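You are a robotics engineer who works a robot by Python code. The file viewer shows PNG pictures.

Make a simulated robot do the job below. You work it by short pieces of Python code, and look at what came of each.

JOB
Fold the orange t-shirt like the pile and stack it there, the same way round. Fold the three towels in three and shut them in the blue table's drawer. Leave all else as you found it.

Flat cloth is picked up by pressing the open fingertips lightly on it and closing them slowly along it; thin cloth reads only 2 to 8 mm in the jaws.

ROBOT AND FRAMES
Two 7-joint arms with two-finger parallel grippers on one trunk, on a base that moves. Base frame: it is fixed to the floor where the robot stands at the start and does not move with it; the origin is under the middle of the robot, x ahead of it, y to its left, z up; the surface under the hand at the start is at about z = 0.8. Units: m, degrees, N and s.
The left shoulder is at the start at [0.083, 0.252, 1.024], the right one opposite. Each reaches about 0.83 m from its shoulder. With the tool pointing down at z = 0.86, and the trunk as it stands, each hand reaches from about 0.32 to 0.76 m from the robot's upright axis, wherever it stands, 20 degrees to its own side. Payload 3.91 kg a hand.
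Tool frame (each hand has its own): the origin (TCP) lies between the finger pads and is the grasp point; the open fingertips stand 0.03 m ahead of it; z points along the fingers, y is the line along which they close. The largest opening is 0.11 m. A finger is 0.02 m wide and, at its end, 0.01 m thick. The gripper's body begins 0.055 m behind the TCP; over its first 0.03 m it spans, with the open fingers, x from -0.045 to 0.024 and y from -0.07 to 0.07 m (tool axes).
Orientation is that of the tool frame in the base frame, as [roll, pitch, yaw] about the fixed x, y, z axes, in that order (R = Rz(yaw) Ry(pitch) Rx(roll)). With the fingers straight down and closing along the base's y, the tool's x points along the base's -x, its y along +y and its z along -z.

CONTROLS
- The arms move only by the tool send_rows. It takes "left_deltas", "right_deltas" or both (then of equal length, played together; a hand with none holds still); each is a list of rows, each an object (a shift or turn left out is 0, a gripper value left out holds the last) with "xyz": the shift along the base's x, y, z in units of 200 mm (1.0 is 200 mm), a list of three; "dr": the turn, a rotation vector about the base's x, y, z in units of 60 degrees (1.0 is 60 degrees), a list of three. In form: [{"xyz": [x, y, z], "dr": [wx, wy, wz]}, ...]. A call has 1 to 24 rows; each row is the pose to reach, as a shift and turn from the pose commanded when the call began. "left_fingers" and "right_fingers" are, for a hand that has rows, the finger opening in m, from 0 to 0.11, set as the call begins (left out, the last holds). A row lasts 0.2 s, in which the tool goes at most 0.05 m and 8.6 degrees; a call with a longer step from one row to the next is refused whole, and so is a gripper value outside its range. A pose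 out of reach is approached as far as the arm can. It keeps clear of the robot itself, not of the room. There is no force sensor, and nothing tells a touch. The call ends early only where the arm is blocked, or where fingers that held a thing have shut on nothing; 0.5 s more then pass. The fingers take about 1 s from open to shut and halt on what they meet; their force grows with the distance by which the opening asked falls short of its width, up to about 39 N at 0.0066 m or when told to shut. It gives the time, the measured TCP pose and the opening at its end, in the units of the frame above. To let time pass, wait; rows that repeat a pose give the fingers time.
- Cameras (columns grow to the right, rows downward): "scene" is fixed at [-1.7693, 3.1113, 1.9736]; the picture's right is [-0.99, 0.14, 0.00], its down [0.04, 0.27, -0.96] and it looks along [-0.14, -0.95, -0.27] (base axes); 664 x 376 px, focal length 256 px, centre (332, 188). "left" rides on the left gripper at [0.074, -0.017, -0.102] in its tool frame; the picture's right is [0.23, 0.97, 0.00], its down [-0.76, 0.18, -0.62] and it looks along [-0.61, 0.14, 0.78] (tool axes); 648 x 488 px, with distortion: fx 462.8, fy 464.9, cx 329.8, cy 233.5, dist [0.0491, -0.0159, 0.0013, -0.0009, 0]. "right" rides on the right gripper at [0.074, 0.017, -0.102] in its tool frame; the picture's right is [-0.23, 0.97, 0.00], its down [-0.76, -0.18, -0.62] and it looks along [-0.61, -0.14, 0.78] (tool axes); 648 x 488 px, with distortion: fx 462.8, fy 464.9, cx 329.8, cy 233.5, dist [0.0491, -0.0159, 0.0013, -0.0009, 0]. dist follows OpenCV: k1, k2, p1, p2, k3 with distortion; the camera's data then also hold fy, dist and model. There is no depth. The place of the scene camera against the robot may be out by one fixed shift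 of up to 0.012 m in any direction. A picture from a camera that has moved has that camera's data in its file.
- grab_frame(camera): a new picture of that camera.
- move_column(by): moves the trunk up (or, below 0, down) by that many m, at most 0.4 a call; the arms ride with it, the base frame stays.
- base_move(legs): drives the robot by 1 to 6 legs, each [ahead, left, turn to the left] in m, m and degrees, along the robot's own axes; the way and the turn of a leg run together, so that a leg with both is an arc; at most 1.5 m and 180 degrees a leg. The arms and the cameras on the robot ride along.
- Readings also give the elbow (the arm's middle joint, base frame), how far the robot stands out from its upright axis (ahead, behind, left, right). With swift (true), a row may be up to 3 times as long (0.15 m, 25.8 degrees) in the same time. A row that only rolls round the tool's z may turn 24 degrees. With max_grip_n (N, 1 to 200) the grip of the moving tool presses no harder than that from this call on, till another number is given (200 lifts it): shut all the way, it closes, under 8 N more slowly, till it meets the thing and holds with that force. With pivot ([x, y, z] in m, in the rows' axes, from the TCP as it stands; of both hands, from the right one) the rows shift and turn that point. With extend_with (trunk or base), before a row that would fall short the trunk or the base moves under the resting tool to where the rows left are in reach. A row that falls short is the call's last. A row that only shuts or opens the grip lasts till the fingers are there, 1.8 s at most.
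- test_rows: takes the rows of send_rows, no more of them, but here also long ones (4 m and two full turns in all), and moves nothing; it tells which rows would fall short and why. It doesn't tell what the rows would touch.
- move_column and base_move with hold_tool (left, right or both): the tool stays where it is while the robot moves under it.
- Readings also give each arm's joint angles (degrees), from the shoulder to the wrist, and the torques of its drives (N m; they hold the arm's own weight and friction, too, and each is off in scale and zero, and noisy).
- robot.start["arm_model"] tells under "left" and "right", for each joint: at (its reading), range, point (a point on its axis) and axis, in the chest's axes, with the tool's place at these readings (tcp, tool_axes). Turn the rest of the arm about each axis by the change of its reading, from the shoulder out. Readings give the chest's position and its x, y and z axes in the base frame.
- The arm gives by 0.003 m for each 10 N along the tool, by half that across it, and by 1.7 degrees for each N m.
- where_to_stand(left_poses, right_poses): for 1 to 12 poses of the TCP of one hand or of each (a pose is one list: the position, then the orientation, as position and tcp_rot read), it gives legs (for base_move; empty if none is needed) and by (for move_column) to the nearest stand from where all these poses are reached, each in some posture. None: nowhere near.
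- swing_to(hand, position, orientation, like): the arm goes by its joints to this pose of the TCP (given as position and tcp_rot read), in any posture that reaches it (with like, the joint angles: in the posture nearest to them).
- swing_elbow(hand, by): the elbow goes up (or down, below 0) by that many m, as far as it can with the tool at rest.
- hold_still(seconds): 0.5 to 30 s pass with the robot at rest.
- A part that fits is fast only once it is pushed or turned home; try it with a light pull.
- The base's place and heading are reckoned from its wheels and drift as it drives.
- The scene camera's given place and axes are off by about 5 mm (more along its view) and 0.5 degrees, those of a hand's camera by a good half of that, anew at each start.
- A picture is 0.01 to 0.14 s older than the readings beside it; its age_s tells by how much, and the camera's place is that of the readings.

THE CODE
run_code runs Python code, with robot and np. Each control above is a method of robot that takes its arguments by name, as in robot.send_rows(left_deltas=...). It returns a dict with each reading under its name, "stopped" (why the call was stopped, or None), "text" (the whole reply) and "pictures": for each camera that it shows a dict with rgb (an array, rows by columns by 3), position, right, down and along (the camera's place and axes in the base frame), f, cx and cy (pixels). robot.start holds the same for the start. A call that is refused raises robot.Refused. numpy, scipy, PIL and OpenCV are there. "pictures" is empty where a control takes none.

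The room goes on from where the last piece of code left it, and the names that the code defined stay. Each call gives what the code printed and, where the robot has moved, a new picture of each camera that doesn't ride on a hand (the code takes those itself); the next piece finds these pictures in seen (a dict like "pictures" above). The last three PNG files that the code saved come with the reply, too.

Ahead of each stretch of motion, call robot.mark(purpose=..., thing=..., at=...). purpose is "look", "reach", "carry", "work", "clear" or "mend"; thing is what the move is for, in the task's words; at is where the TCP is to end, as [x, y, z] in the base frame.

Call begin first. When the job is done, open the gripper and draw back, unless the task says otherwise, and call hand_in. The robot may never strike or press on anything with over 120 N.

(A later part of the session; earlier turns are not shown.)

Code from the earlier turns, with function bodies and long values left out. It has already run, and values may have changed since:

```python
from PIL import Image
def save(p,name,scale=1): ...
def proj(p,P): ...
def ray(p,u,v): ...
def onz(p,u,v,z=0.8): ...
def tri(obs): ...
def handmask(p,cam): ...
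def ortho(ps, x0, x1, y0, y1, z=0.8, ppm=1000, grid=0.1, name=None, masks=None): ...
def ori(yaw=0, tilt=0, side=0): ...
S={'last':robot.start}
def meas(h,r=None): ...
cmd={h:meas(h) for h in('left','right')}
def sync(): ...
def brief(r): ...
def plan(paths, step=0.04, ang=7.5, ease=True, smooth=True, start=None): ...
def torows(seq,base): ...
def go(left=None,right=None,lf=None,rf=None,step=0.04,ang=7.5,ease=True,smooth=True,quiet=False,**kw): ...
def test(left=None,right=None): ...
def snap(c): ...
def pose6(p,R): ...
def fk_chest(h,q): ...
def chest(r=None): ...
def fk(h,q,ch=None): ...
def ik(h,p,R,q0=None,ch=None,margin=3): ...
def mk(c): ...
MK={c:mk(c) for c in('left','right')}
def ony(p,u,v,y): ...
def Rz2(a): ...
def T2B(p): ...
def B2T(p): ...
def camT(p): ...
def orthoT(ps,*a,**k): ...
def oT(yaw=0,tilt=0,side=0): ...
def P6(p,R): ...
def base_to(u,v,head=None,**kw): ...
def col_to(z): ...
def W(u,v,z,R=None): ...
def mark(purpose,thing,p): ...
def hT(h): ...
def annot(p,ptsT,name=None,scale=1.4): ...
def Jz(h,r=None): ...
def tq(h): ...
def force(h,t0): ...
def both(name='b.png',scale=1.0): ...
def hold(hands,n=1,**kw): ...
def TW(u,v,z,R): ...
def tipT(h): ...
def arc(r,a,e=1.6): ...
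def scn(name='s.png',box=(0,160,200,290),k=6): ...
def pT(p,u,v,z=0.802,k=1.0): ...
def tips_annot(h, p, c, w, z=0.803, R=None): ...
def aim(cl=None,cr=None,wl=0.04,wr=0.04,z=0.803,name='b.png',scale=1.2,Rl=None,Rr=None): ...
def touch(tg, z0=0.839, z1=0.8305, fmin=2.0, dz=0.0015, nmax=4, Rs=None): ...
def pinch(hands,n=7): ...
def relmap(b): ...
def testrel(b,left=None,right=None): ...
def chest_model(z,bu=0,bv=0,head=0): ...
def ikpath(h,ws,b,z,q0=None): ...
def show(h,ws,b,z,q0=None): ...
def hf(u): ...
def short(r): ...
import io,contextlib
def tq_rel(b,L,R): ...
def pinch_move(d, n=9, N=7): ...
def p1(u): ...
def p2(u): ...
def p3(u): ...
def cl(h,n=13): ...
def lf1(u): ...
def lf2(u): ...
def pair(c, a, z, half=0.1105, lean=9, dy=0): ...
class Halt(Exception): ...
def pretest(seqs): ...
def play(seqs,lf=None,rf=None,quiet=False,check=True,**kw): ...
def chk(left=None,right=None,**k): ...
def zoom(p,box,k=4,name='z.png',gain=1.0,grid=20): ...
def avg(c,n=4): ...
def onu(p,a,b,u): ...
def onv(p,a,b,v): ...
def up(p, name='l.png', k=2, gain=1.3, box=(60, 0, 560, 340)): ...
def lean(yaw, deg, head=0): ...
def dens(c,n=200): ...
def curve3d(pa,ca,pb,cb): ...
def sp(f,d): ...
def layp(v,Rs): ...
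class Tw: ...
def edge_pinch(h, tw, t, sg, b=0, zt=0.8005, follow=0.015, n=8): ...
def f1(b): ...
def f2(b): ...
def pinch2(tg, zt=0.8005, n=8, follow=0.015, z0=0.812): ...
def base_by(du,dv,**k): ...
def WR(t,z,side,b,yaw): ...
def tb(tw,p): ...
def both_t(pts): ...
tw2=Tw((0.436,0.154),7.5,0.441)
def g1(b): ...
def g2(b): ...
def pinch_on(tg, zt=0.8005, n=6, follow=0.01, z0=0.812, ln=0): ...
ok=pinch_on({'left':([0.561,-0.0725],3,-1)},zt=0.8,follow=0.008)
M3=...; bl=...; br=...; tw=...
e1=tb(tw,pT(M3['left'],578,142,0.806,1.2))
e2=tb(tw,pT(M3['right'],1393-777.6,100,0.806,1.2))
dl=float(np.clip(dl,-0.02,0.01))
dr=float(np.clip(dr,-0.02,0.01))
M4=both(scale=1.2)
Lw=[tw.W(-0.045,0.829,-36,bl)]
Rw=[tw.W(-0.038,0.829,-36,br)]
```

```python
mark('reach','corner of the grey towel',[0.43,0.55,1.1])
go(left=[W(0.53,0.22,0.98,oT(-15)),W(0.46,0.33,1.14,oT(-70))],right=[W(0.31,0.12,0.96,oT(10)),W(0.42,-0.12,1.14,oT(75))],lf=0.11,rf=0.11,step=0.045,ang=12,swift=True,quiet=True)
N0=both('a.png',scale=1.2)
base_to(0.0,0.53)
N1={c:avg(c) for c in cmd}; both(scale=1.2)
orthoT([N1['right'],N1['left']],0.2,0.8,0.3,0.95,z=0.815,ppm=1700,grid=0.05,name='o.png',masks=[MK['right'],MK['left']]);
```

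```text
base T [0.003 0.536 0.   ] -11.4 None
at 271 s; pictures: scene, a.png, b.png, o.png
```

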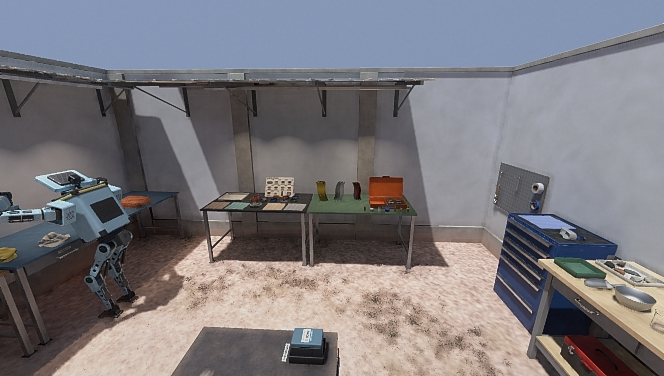

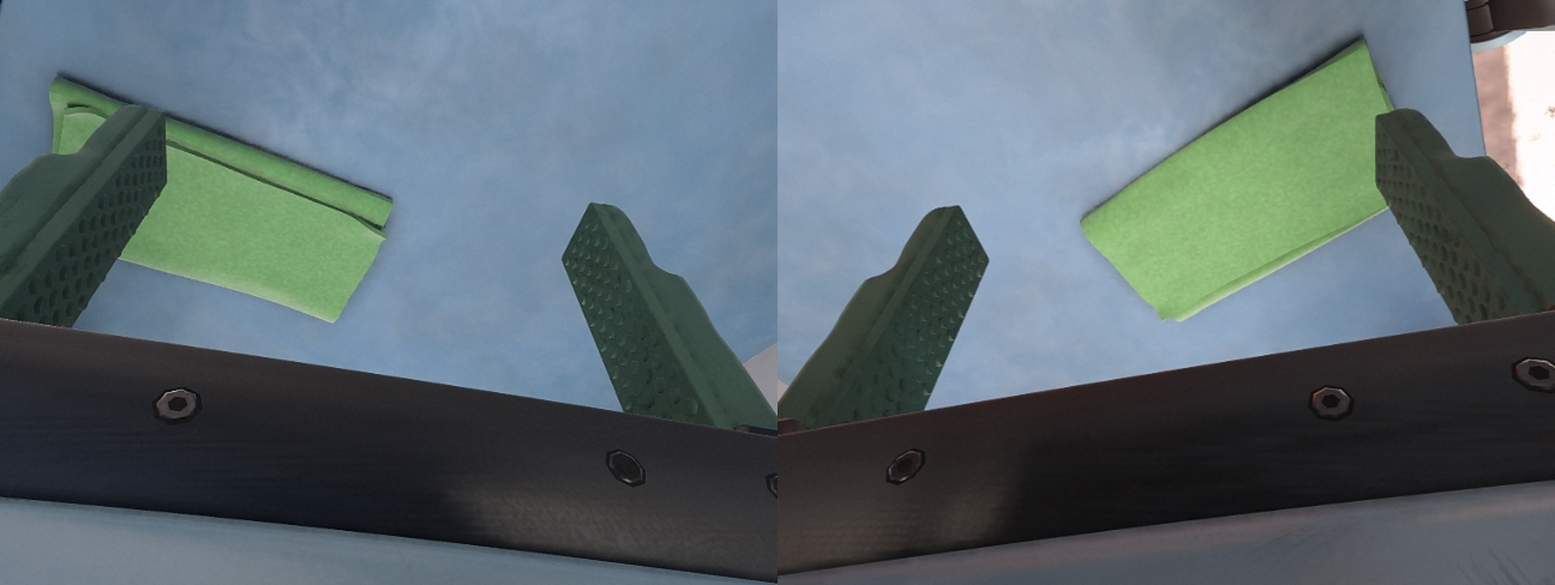

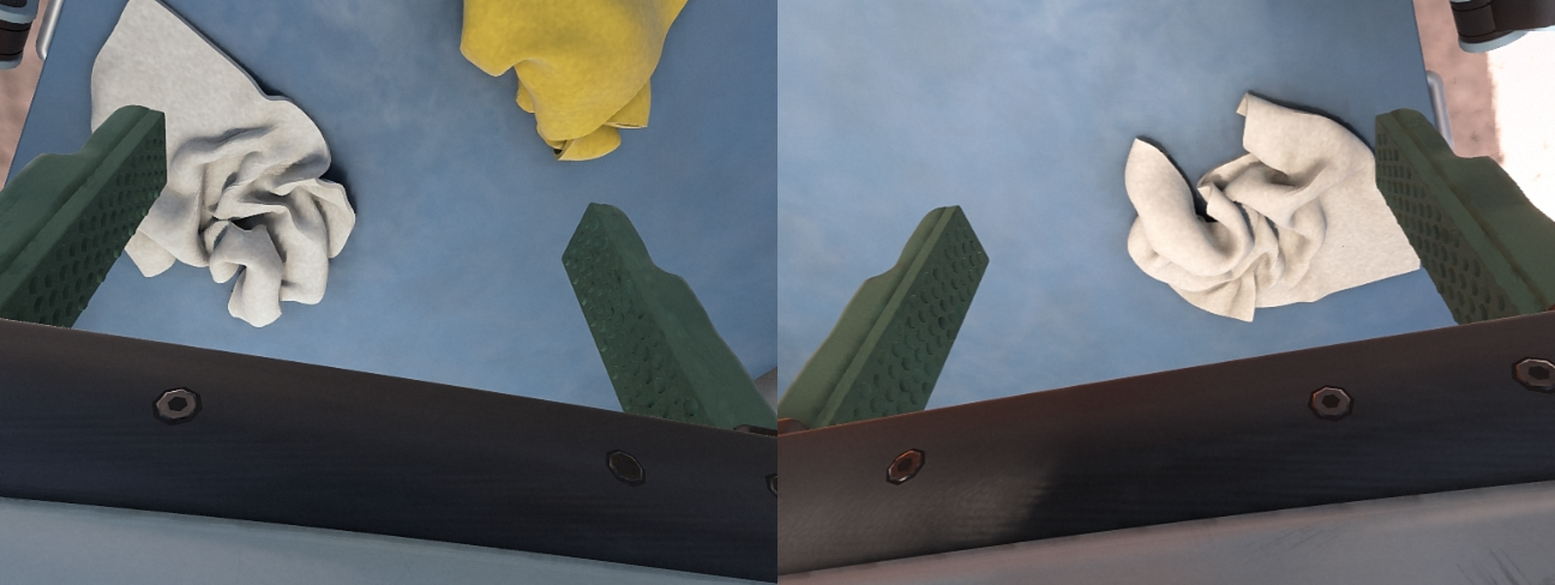

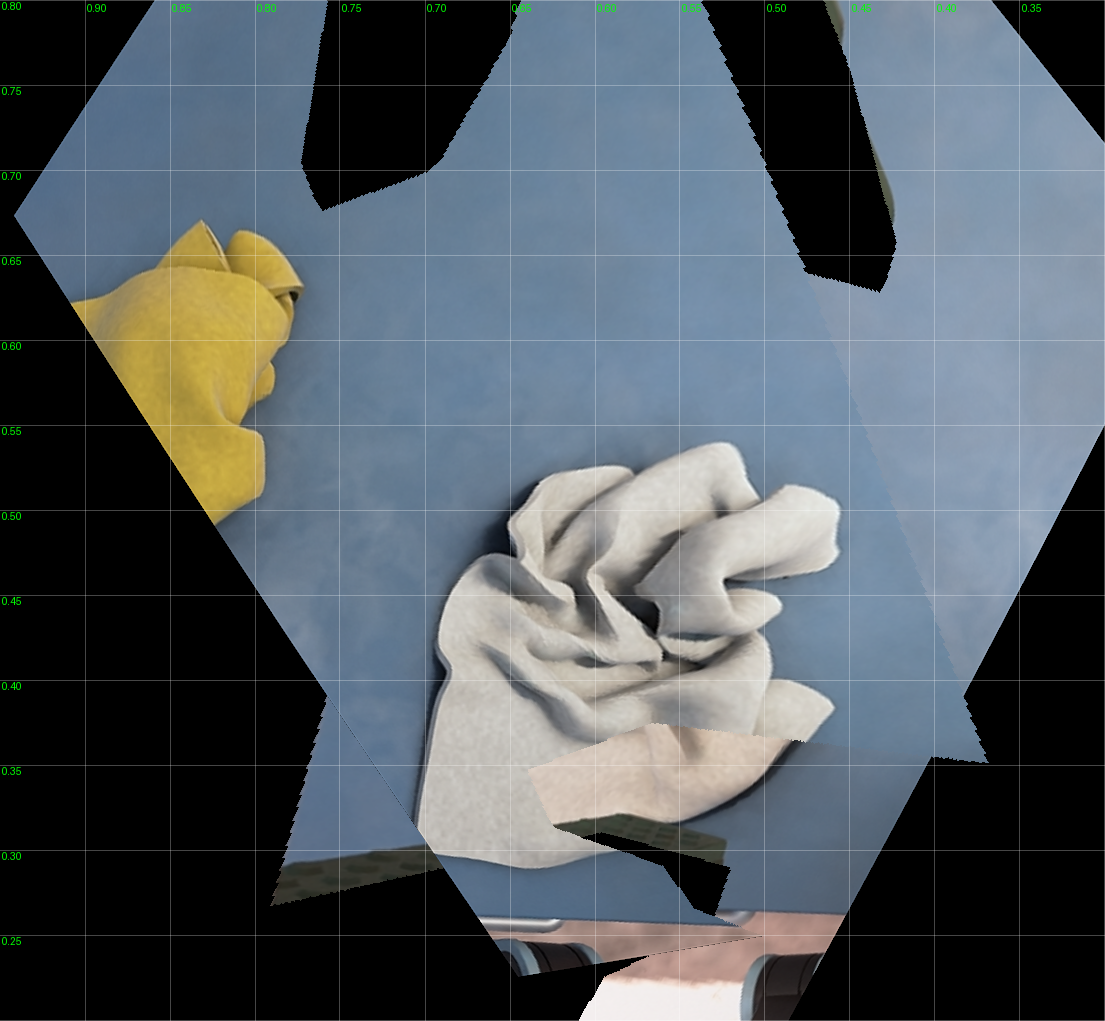

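```python
N2={h:avg(h) for h in ['left','right']}
up(N2['left'],'l.png',k=2,box=(0,0,648,488)); up(N2['right'],'r.png',k=2,box=(0,0,648,488)); scn()
print(hT('left'),hT('right'))
```

```text
[0.4419 0.8114 1.1397] [0.403  0.361  1.1402]
at 271 s; pictures: l.png, r.png, s.png
```

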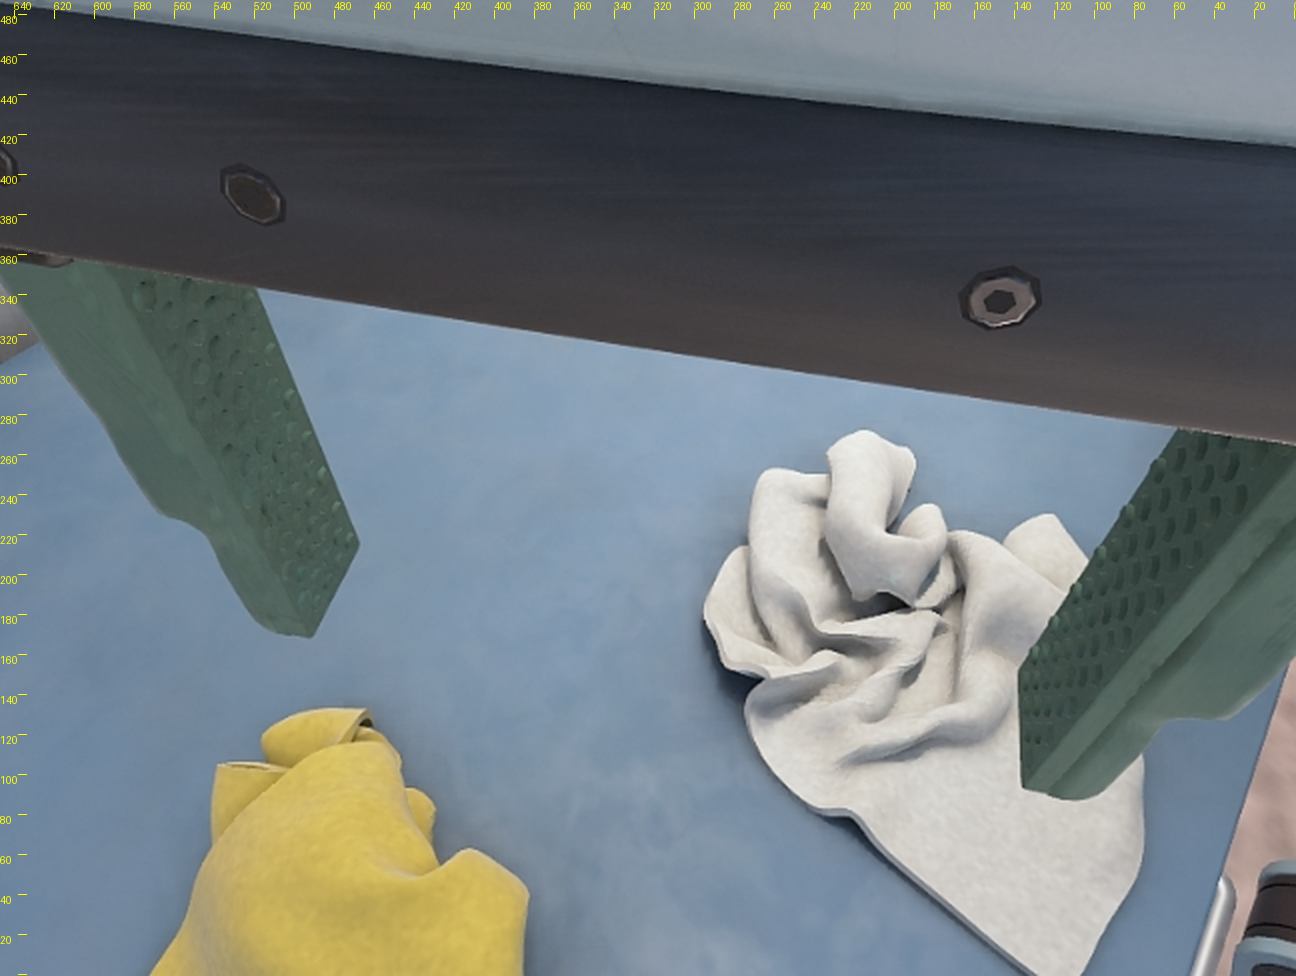

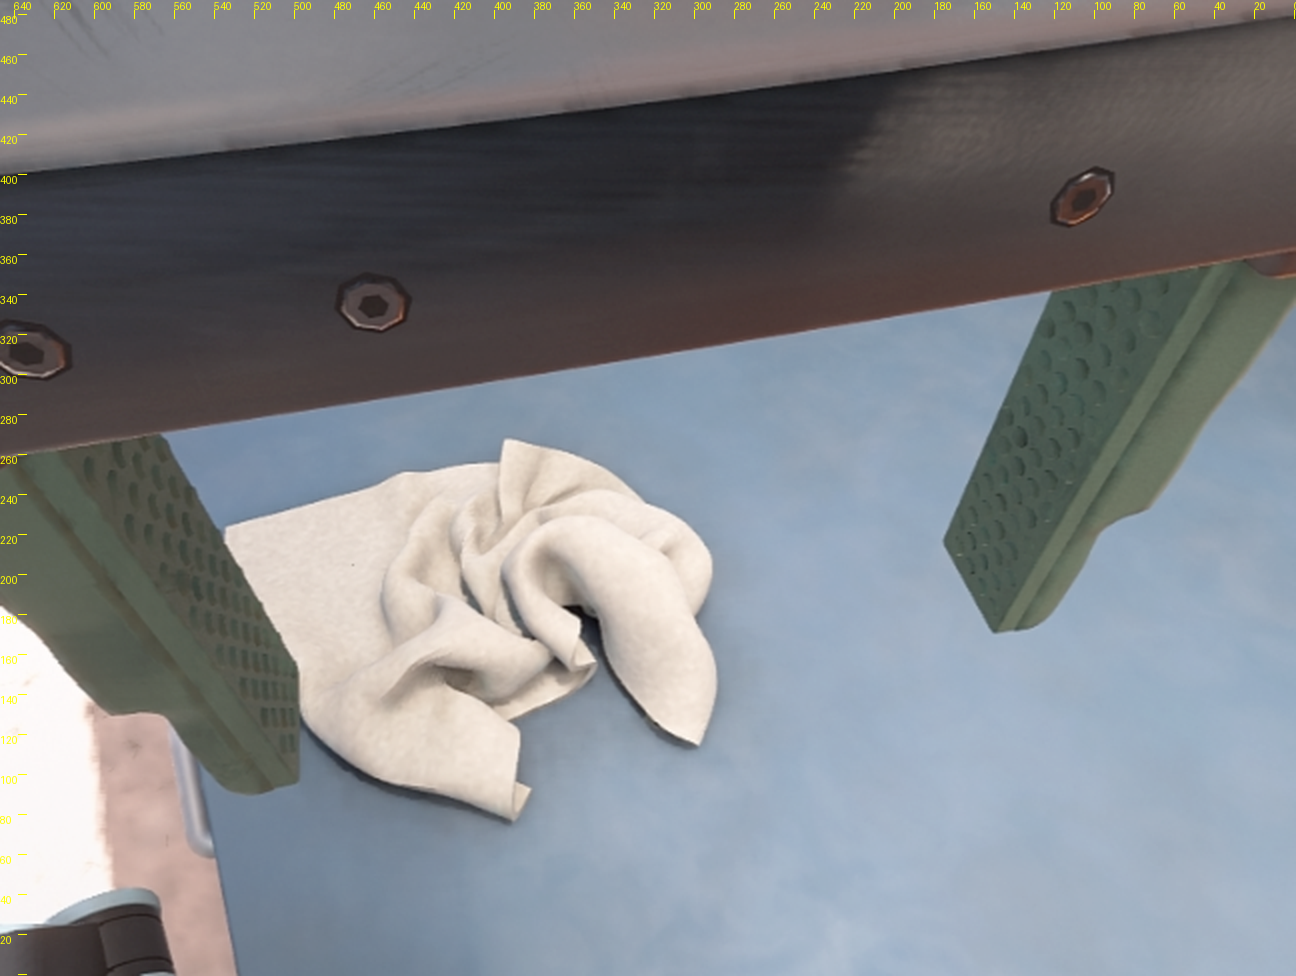

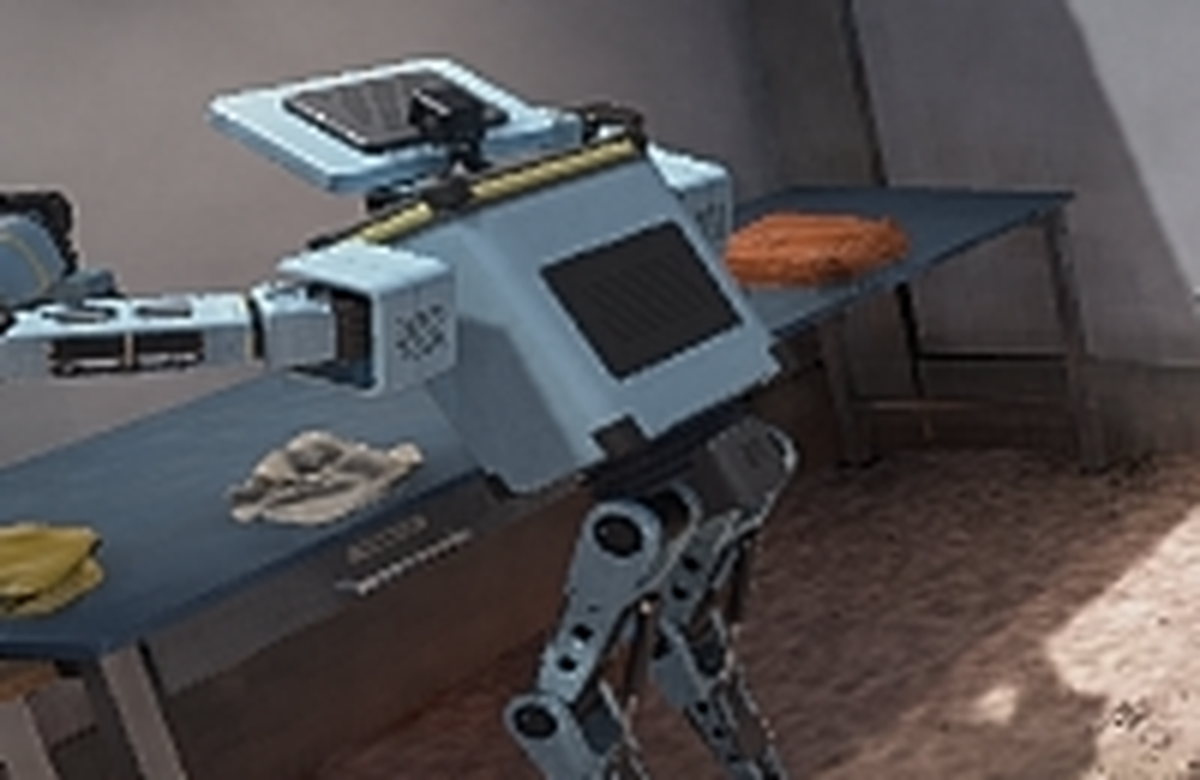

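```python
a=orthoT([N2['right']],0.22,0.62,0.38,0.78,0.803,1600,0.05,None,masks=[MK['right']])
b=orthoT([N2['left']],0.22,0.62,0.38,0.78,0.803,1600,0.05,None,masks=[MK['left']])
Image.fromarray(np.hstack([np.array(b),np.array(a)])).save('o.png')
zoom(N2['right'],(280,60,520,280),k=5,name='z.png',gain=0.6)
```

```text
at 271 s; pictures: o.png, z.png
```

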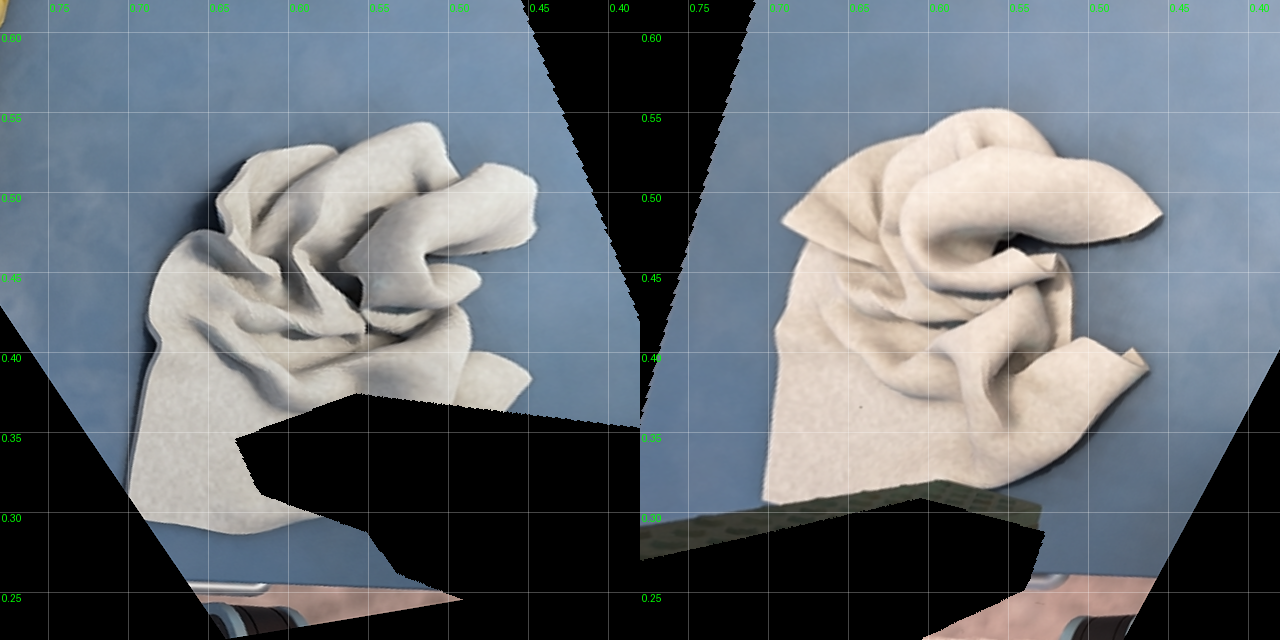

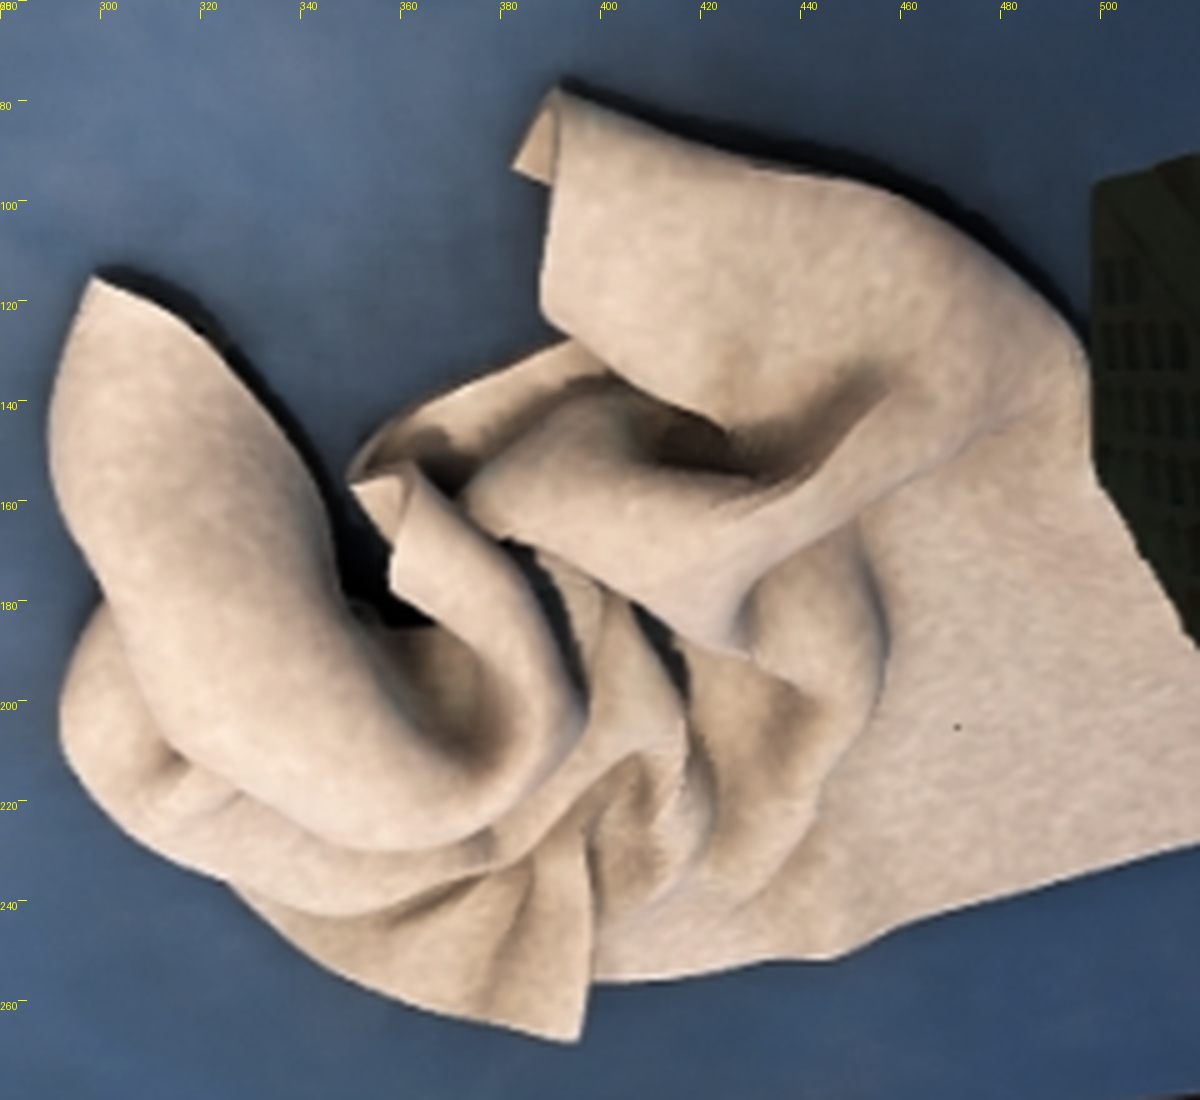

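```python
print(S['last']['text'][:1500])
def T(L,R):
    with contextlib.redirect_stdout(io.StringIO()): t=pretest(plan({'left':L,'right':R}))
    return 'ok' if t is None else t[:400]
Lp=[TW(0.325,0.69,0.93,oT(-90)),TW(0.318,0.682,0.80,oT(-90))]
for y in (137,125,110,-43):
    print(y,T(Lp,[TW(0.365,0.495,0.93,oT(y)),TW(0.372,0.495,0.80,oT(y))]))
```

```text
time: 270.8
left_position: [0.5936, 0.708, 1.1397]
left_tcp_rot: [179.9, 0.1, 98.9]
left_grip_width: 0.1096
left_joint angles: [127.5, 55.4, -82.0, 110.5, 105.5, -105.8, -11.7]
left_joint torques: [12.38, -1.06, 8.04, -1.32, 0.13, -0.15, -0.13]
left_elbow: [0.463, 0.972, 1.238]
right_position: [0.4664, 0.2742, 1.1402]
right_tcp_rot: [179.7, -0.1, -116.1]
right_grip_width: 0.1099
right_joint angles: [128.2, 43.0, -80.7, 116.5, 109.9, -102.4, 1.2]
right_joint torques: [15.26, -1.49, 9.01, -2.93, -0.14, -0.04, -0.21]
right_elbow: [0.3162, 0.015, 1.2551]
trunk travel left (down, up): [-0.438, 0.077]
robot x, y, heading: [0.1093, 0.5246, -11.4]
stands out: [0.51, 0.28, 0.58, 0.52]
chest position: [0.1419, 0.5178, 1.1857]
chest axes: [[0.9058, -0.185, -0.3812], [0.2, 0.9798, -0.0004], [0.3736, -0.0758, 0.9245]]
137 ok
125 ok
110 ok
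-43 ok
at 271 s; pictures: scene
```

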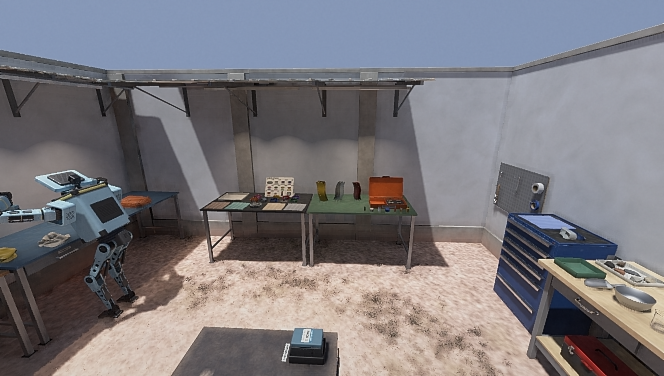

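```python
def SS(pts,vl,vr):
    # side-by-side hands; pts: (u,ztip,lean forward)
    return dict(left=[TW(u,vl,z,lean(-90,l)) for u,z,l in pts],right=[TW(u,vr,z,lean(90,l)) for u,z,l in pts])
Rp=[TW(0.365,0.495,0.93,oT(130)),TW(0.372,0.495,0.80,oT(130))]
def TT(pts,vl=0.61,vr=0.39):
    d=SS(pts,vl,vr); print(pts[-1],T(Lp+d['left'],Rp+d['right']))
P1=[(0.42,0.95,0),(0.60,1.31,50)]
TT(P1)
P2=P1+[(0.72,1.27,50)]; TT(P2)
P3=P2+[(0.55,1.08,35),(0.40,0.935,10)]; TT(P3)
P4=P3+[(0.47,0.90,-20),(0.53,0.83,-36)]; TT(P4)
P5=P4+[(0.60,0.88,-20),(0.68,0.86,0),(0.68,0.80,0)]; TT(P5)
P6=P5+[(0.65,0.88,0),(0.55,0.935,10),(0.43,0.83,36),(0.38,0.88,30)]; TT(P6)
```

```text
(0.6, 1.31, 50) ok
(0.72, 1.27, 50) ok
(0.4, 0.935, 10) ok
(0.53, 0.83, -36) left hand would fall short: row 24 (row 24: the arm is stretched; short by 0.008 m and 1.0 degrees; the last pose is in reach with the trunk moved by -0.05 m; with extend_with the robot looks for a place from which the rows are in reach)
(0.68, 0.8, 0) left hand would fall short: row 21, 22, 23, 24 (row 21: the arm is stretched; short by 0.007 m and 1.0 degrees; the last pose is in reach with the trunk moved by -0.05 m; with extend_with the robot looks for a place from which the rows are in reach)
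right hand would fall short: row 24 (row 24: the arm is stretched; short by 0.039 m and 0.0 degrees; the last pose is in reach with the trunk moved by
(0.38, 0.88, 30) left hand would fall short: row 18, 19, 20 (row 18: the arm is stretched; short by 0.008 m and 0.0 degrees; another posture of the arm reaches the last pose; with extend_with the robot looks for a place from which the rows are in reach)
right hand would fall short: row 19 (row 19: the arm is stretched; short by 0.022 m and 5.0 degrees; another posture of the arm reaches the last pose; with extend_
at 271 s; pictures: scene
```

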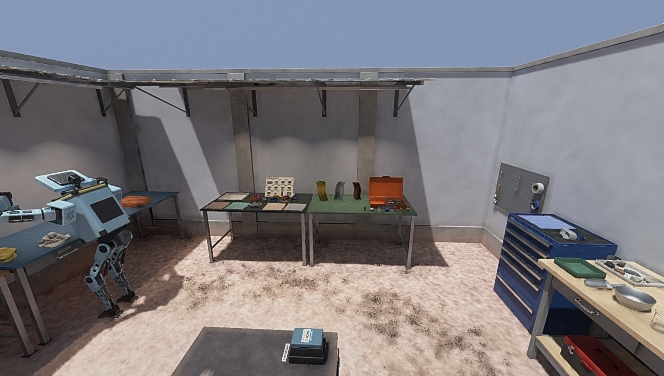

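```python
for d in (0.04,0.06):
    P1=[(0.42,0.95,0),(0.60,1.31,50),(0.72-d,1.27,50),(0.55-d,1.08,35),(0.40-d,0.935,10)]
    P4=P1+[(0.47-d,0.90,-20),(0.53-d,0.83,-36)]; TT(P4,0.63,0.41)
    P5=P4+[(0.60-d,0.88,-20),(0.68-d,0.86,0),(0.68-d,0.80,0)]; TT(P5,0.63,0.41)
    P6=P5+[(0.65-d,0.88,0),(0.55-d,0.935,10),(0.43-d,0.83,36),(0.39-d,0.87,30)]; TT(P6,0.63,0.41)
```

```text
(0.49000000000000005, 0.83, -36) ok
(0.64, 0.8, 0) ok
(0.35000000000000003, 0.87, 30) right hand would fall short: row 24 (row 24: joint 4 at its end (1 is at the shoulder); short by 0.004 m and 0.0 degrees; the last pose is in reach with the trunk moved by 0.05 m; with extend_with the robot looks for a place from which the rows are in reach)
(0.47000000000000003, 0.83, -36) ok
(0.6200000000000001, 0.8, 0) ok
(0.33, 0.87, 30) right hand would fall short: row 24 (row 24: joint 4 at its end (1 is at the shoulder); short by 0.021 m and 0.0 degrees; the last pose is in reach with the trunk moved by 0.05 m; with extend_with the robot looks for a place from which the rows are in reach)
at 271 s; pictures: scene
```

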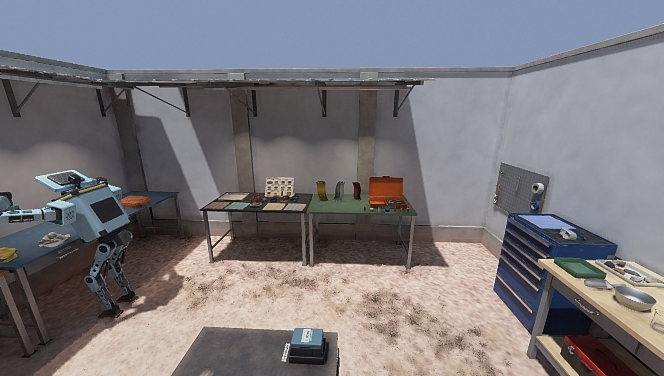

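```python
mark('reach','grey towel, two corners of a short edge',[0.318,0.682,0.83])
cl=(0.303,0.680); cr=(0.366,0.484)
go(left=[TW(0.34,0.70,0.98,oT(-88)),TW(*cl,0.875,oT(-92))],right=[TW(0.365,0.46,0.98,oT(115)),TW(*cr,0.875,oT(132))],lf=0.034,rf=0.04,step=0.045)
O1=aim(cl,cr,0.034,0.04,scale=1.3)
```

```text
t=273.1 stopped=None
 left p=[0.4302, 0.6059, 0.9046] rot=[179.8, 0.0, 76.6] w=0.0345 q=[103.0, 41.5, -100.0, 138.9, 73.0, -84.9, 7.0]
 right p=[0.4544, 0.4014, 0.9045] rot=[180.0, 0.2, -59.2] w=0.0397 q=[104.6, 23.5, -97.8, 118.3, 78.8, -83.8, -36.5]
 base=[0.1092, 0.5244, -11.4] chest=[0.1413, 0.5172, 1.1867] trunk=[-0.438, 0.077]
at 273 s; pictures: scene, b.png
```

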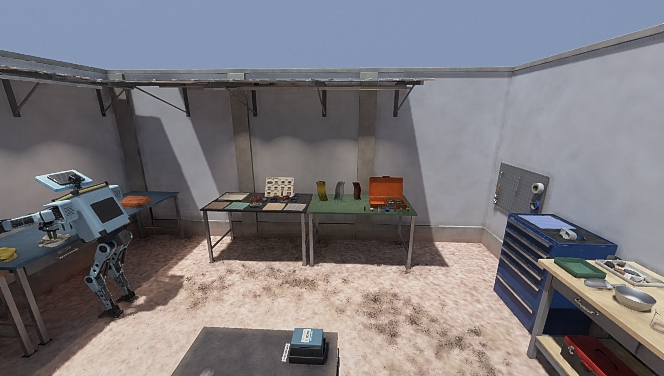

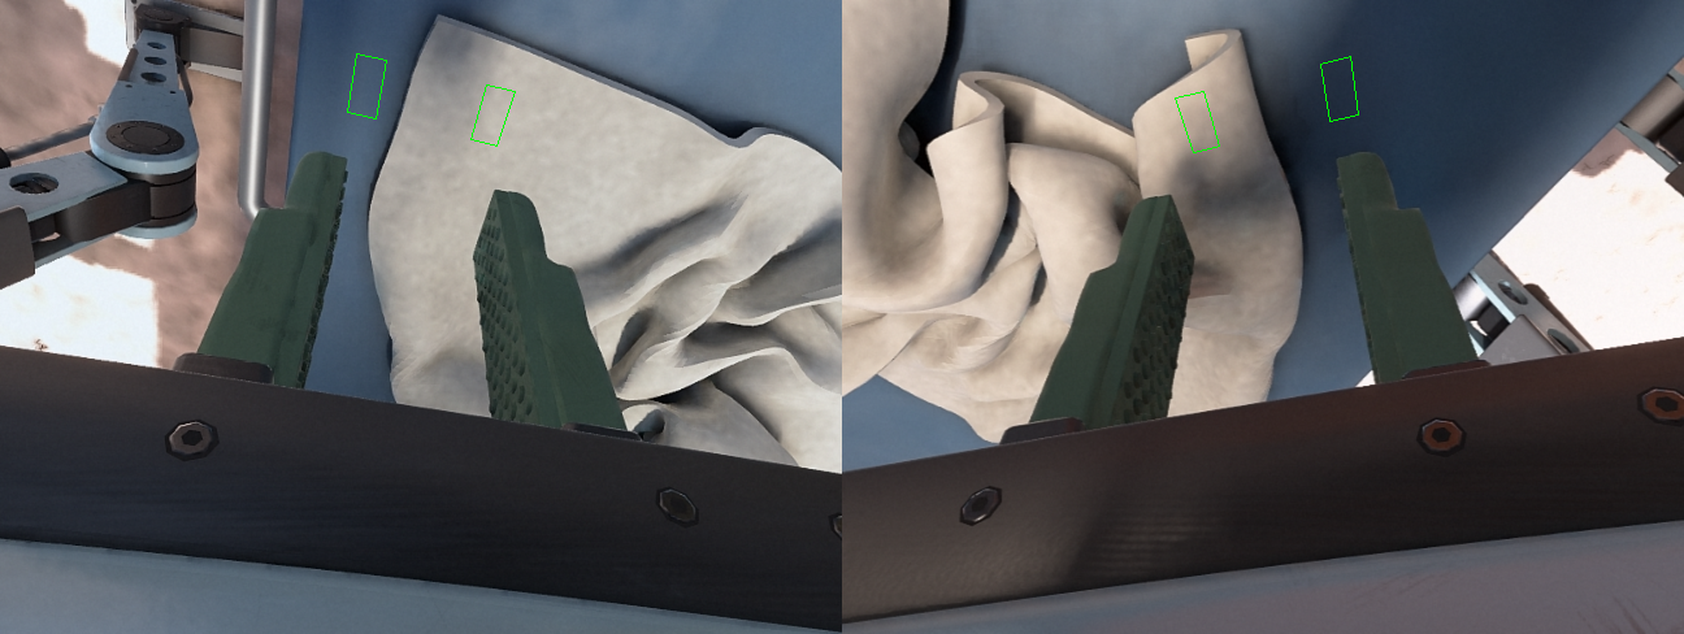

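```python
pr=avg('right'); pl=avg('left')
for a,b in [((383,93.5),(265.5,32)),((391,78),(305,24)),((388,122),(227,81))]:
    X,e=tri([(N2['right'],*a),(pr,*b)]); print(B2T(X).round(3),e)
zoom(pr,(180,0,400,300),k=4,name='z.png',gain=0.9)
print([pT(pl,*q,z=0.803) for q in [(336,13),(305,90),(285,160),(450,57),(560,103)]])
print([pT(pr,*q,z=0.805) for q in [(315,70),(340,125),(353,180),(350,240),(333,275)]])
```

```text
[0.401 0.478 0.798] [array([2.8, 1. ]), array([-2.6, -7.3])]
[0.388 0.466 0.802] [array([2.8, 1.1]), array([-2.1, -7.3])]
[0.405 0.488 0.839] [array([1.6, 1.4]), array([-0.1, -5.6])]
[array([0.3  , 0.706, 0.803]), array([0.293, 0.673, 0.803]), array([0.288, 0.635, 0.803]), array([0.352, 0.699, 0.803]), array([0.409, 0.689, 0.803])]
[array([0.374, 0.481, 0.805]), array([0.351, 0.498, 0.805]), array([0.33 , 0.521, 0.805]), array([0.312, 0.556, 0.805]), array([0.307, 0.584, 0.805])]
at 273 s; pictures: z.png
```

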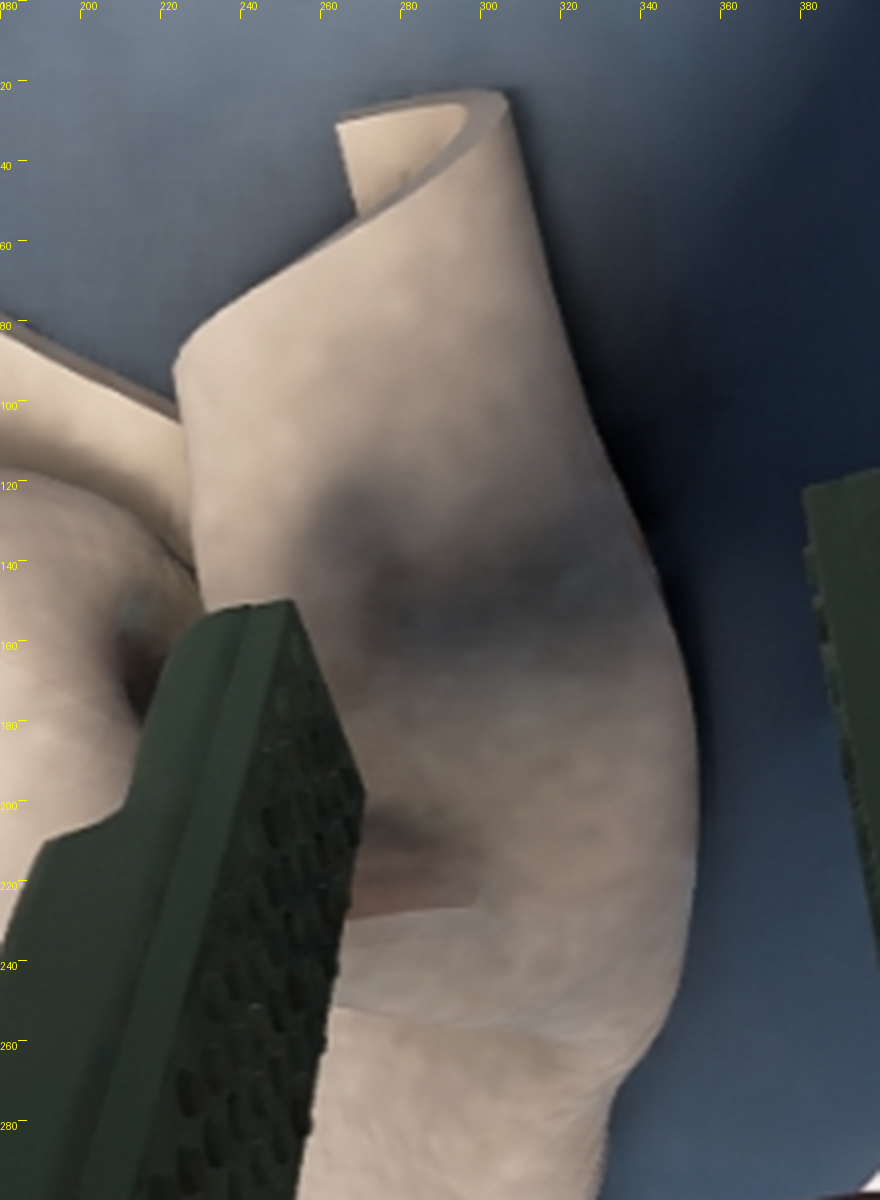

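```python
def pinch3(tg,n=6,z0=0.815,wl=None,wr=None):
    # tg: {hand:(centre,yaw,sg,zt,follow,lean0,lean1)}
    def w(h,z=None,f=0):
        c,yaw,sg,zt,fo,l0,l1=tg[h]; l=np.array([-np.sin(np.radians(yaw)),np.cos(np.radians(yaw))])
        return TW(*(np.array(c)-sg*l*fo*f),zt if z is None else z,oT(yaw,0,-sg*(l0+(l1-l0)*f)))
    go(**{h:[w(h,z0)] for h in tg},quiet=True,step=0.03,lf=wl,rf=wr)
    t0={h:tq(h) for h in tg}; go(**{h:[w(h)] for h in tg},quiet=True)
    for h in tg: print(h,'lag %.4f'%(meas(h)[0][2]-cmd[h][0][2]),force(h,t0[h]))
    global PRE; PRE={h:snap(h) for h in tg}
    f=dict(lf=0 if 'left' in tg else None,rf=0 if 'right' in tg else None)
    play({h:[w(h,None,(i+1)/n) for i in range(n)] for h in tg},max_grip_n=7.5,quiet=True,**f)
    hold(list(tg),1,max_grip_n=200,quiet=True,**f); ws=[S['last'][h+'_grip_width'] for h in tg]; print('w',ws); return min(ws)>0.002
ok=pinch3({'left':((0.3115,0.679),-100,-1,0.800,0.006,0,0),'right':((0.373,0.486),137,1,0.8025,0.006,6,6)},wl=0.026,wr=0.028)
O2={h:snap(h) for h in cmd}
Image.fromarray(np.vstack([np.hstack([PRE['left']['rgb'][:340],PRE['right']['rgb'][:340]]),np.hstack([O2['left']['rgb'][:340],O2['right']['rgb'][:340]])])).save('b.png')
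```

```text
left lag 0.0018 (array([ 0.2, -1.5,  4.2]), 5.4)
right lag 0.0018 (array([-0.5, -1. ,  6.4]), 5.8)
w [0.0, 0.0064]
at 282 s; pictures: scene, b.png
```

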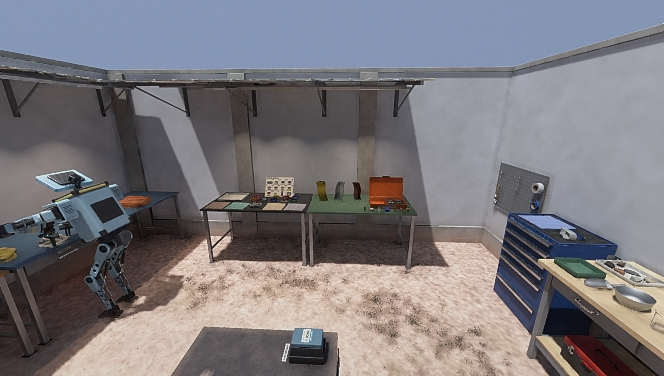

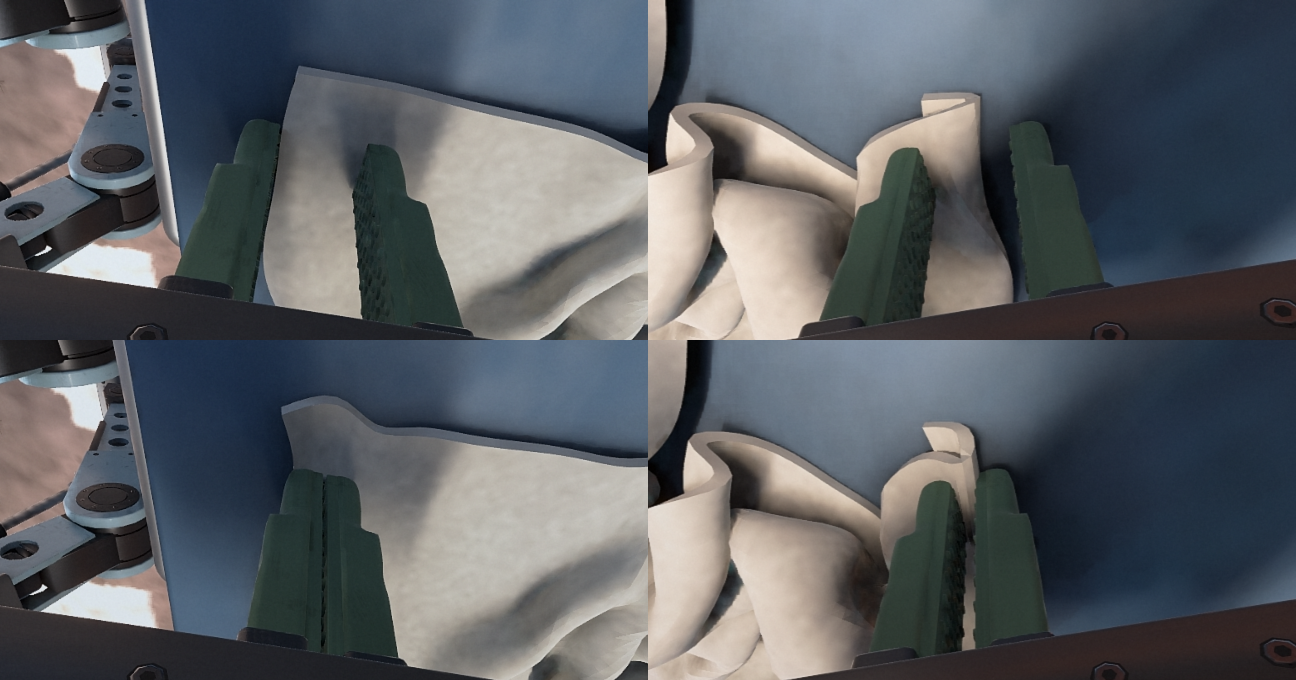

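```python
mark('mend','grey towel, left corner',[0.317,0.678,0.83])
go(left=[TW(0.317,0.678,0.815,oT(-100))],quiet=True)
go(left=[TW(0.317,0.678,0.822,oT(-100))],lf=0.032,quiet=True)
O3=aim((0.317,0.678),None,0.032,scale=1.3)
```

```text
at 283 s; pictures: scene, b.png
```

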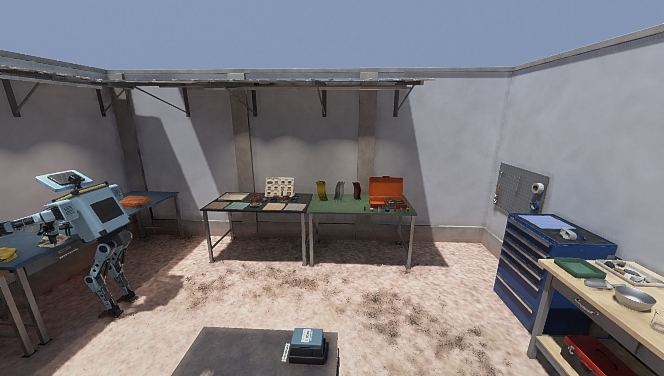

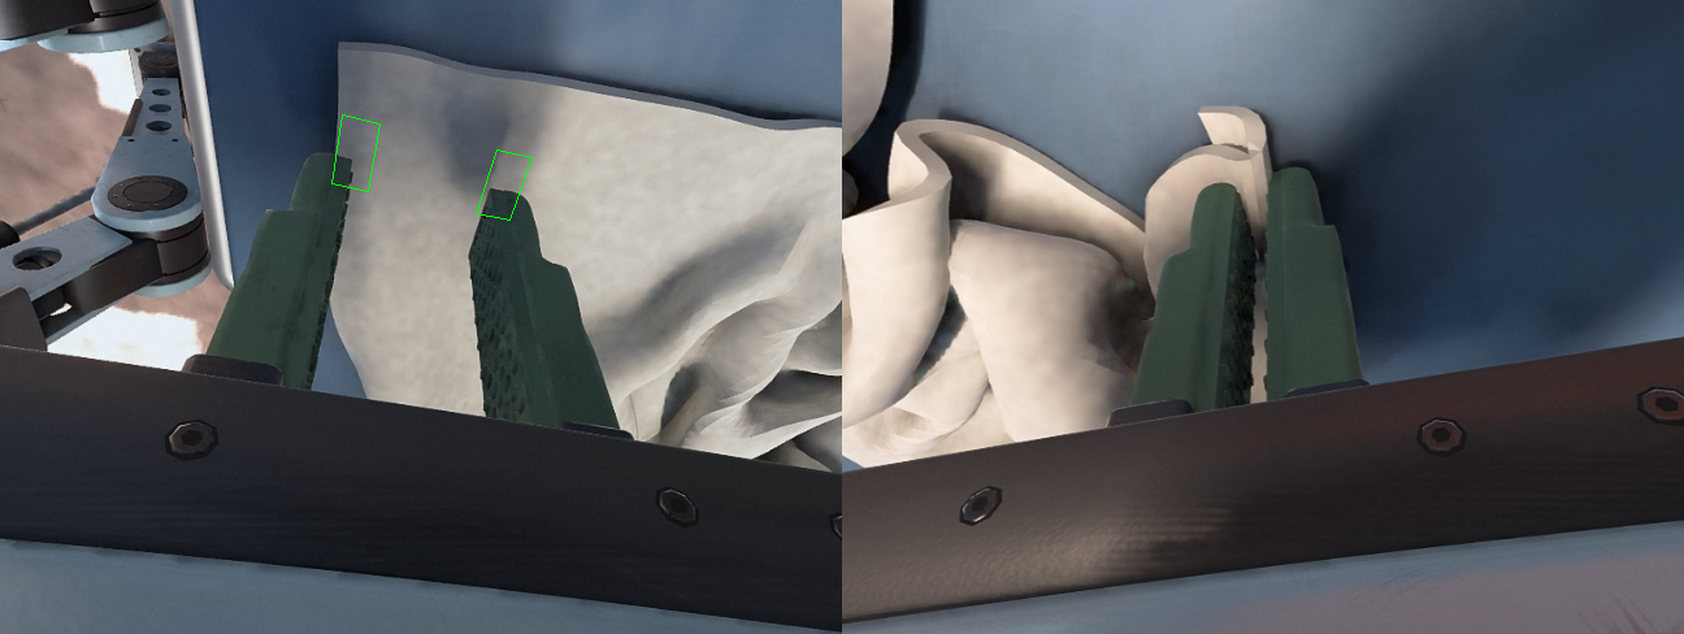

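```python
ok=pinch3({'left':((0.317,0.678),-95,-1,0.8005,0.008,0,0)},z0=0.812)
O4=both(scale=1.2)
```

```text
left lag 0.0012 (array([-0.2,  0.4,  5. ]), 4.6)
w [0.0041]
at 287 s; pictures: scene, b.png
```

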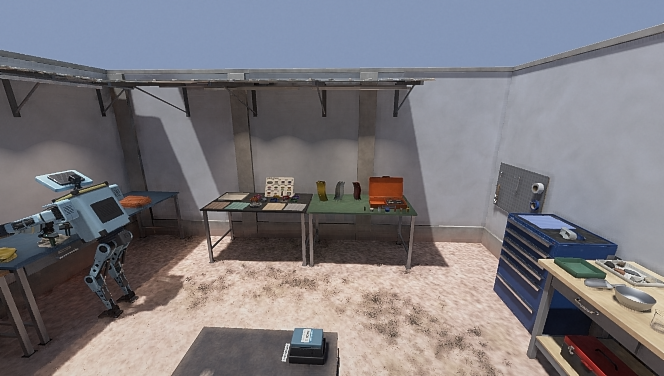

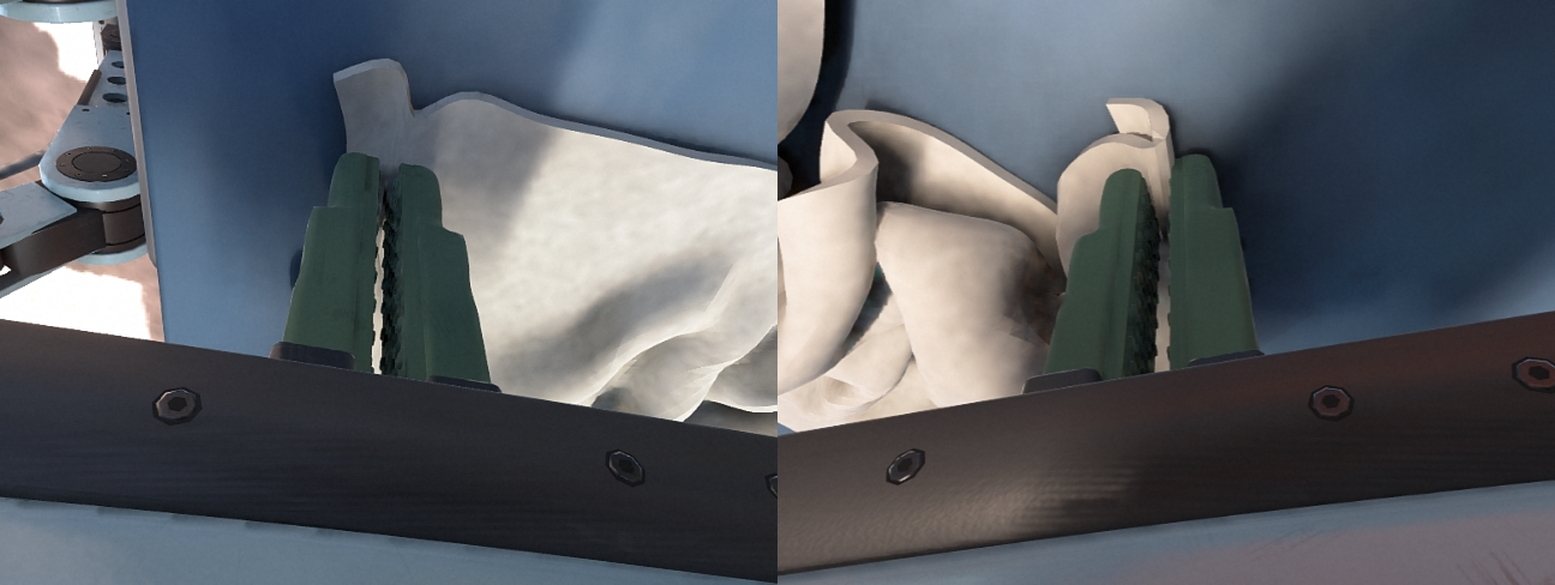

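```python
mark('work','grey towel, lift and let it hang open',[0.58,0.52,1.32])
vl,vr=0.627,0.413
L=[TW(0.335,0.675,0.86,oT(-93)),TW(0.42,0.655,1.0,lean(-90,12)),TW(0.53,0.635,1.2,lean(-90,38)),TW(0.60,vl,1.30,lean(-90,50))]
R=[TW(0.375,0.48,0.86,oT(122)),TW(0.42,0.445,1.0,lean(95,12)),TW(0.53,0.422,1.2,lean(90,38)),TW(0.60,vr,1.30,lean(90,50))]
go(left=L,right=R,step=0.04)
O5=both(scale=1.2); scn(box=(0,130,200,280),k=6)
```

```text
t=290.5 stopped=None
 left p=[0.6892, 0.4997, 1.3194] rot=[130.2, -0.1, 78.6] w=0.0035 q=[140.2, 24.2, -80.2, 92.4, 70.0, -91.3, -23.8]
 right p=[0.6468, 0.2902, 1.3198] rot=[-130.3, 0.2, -101.3] w=0.0041 q=[137.7, 28.4, -76.7, 94.7, 69.0, -92.4, -26.7]
 base=[0.1092, 0.5244, -11.4] chest=[0.1418, 0.5173, 1.1861] trunk=[-0.438, 0.077]
at 291 s; pictures: scene, b.png, s.png
```

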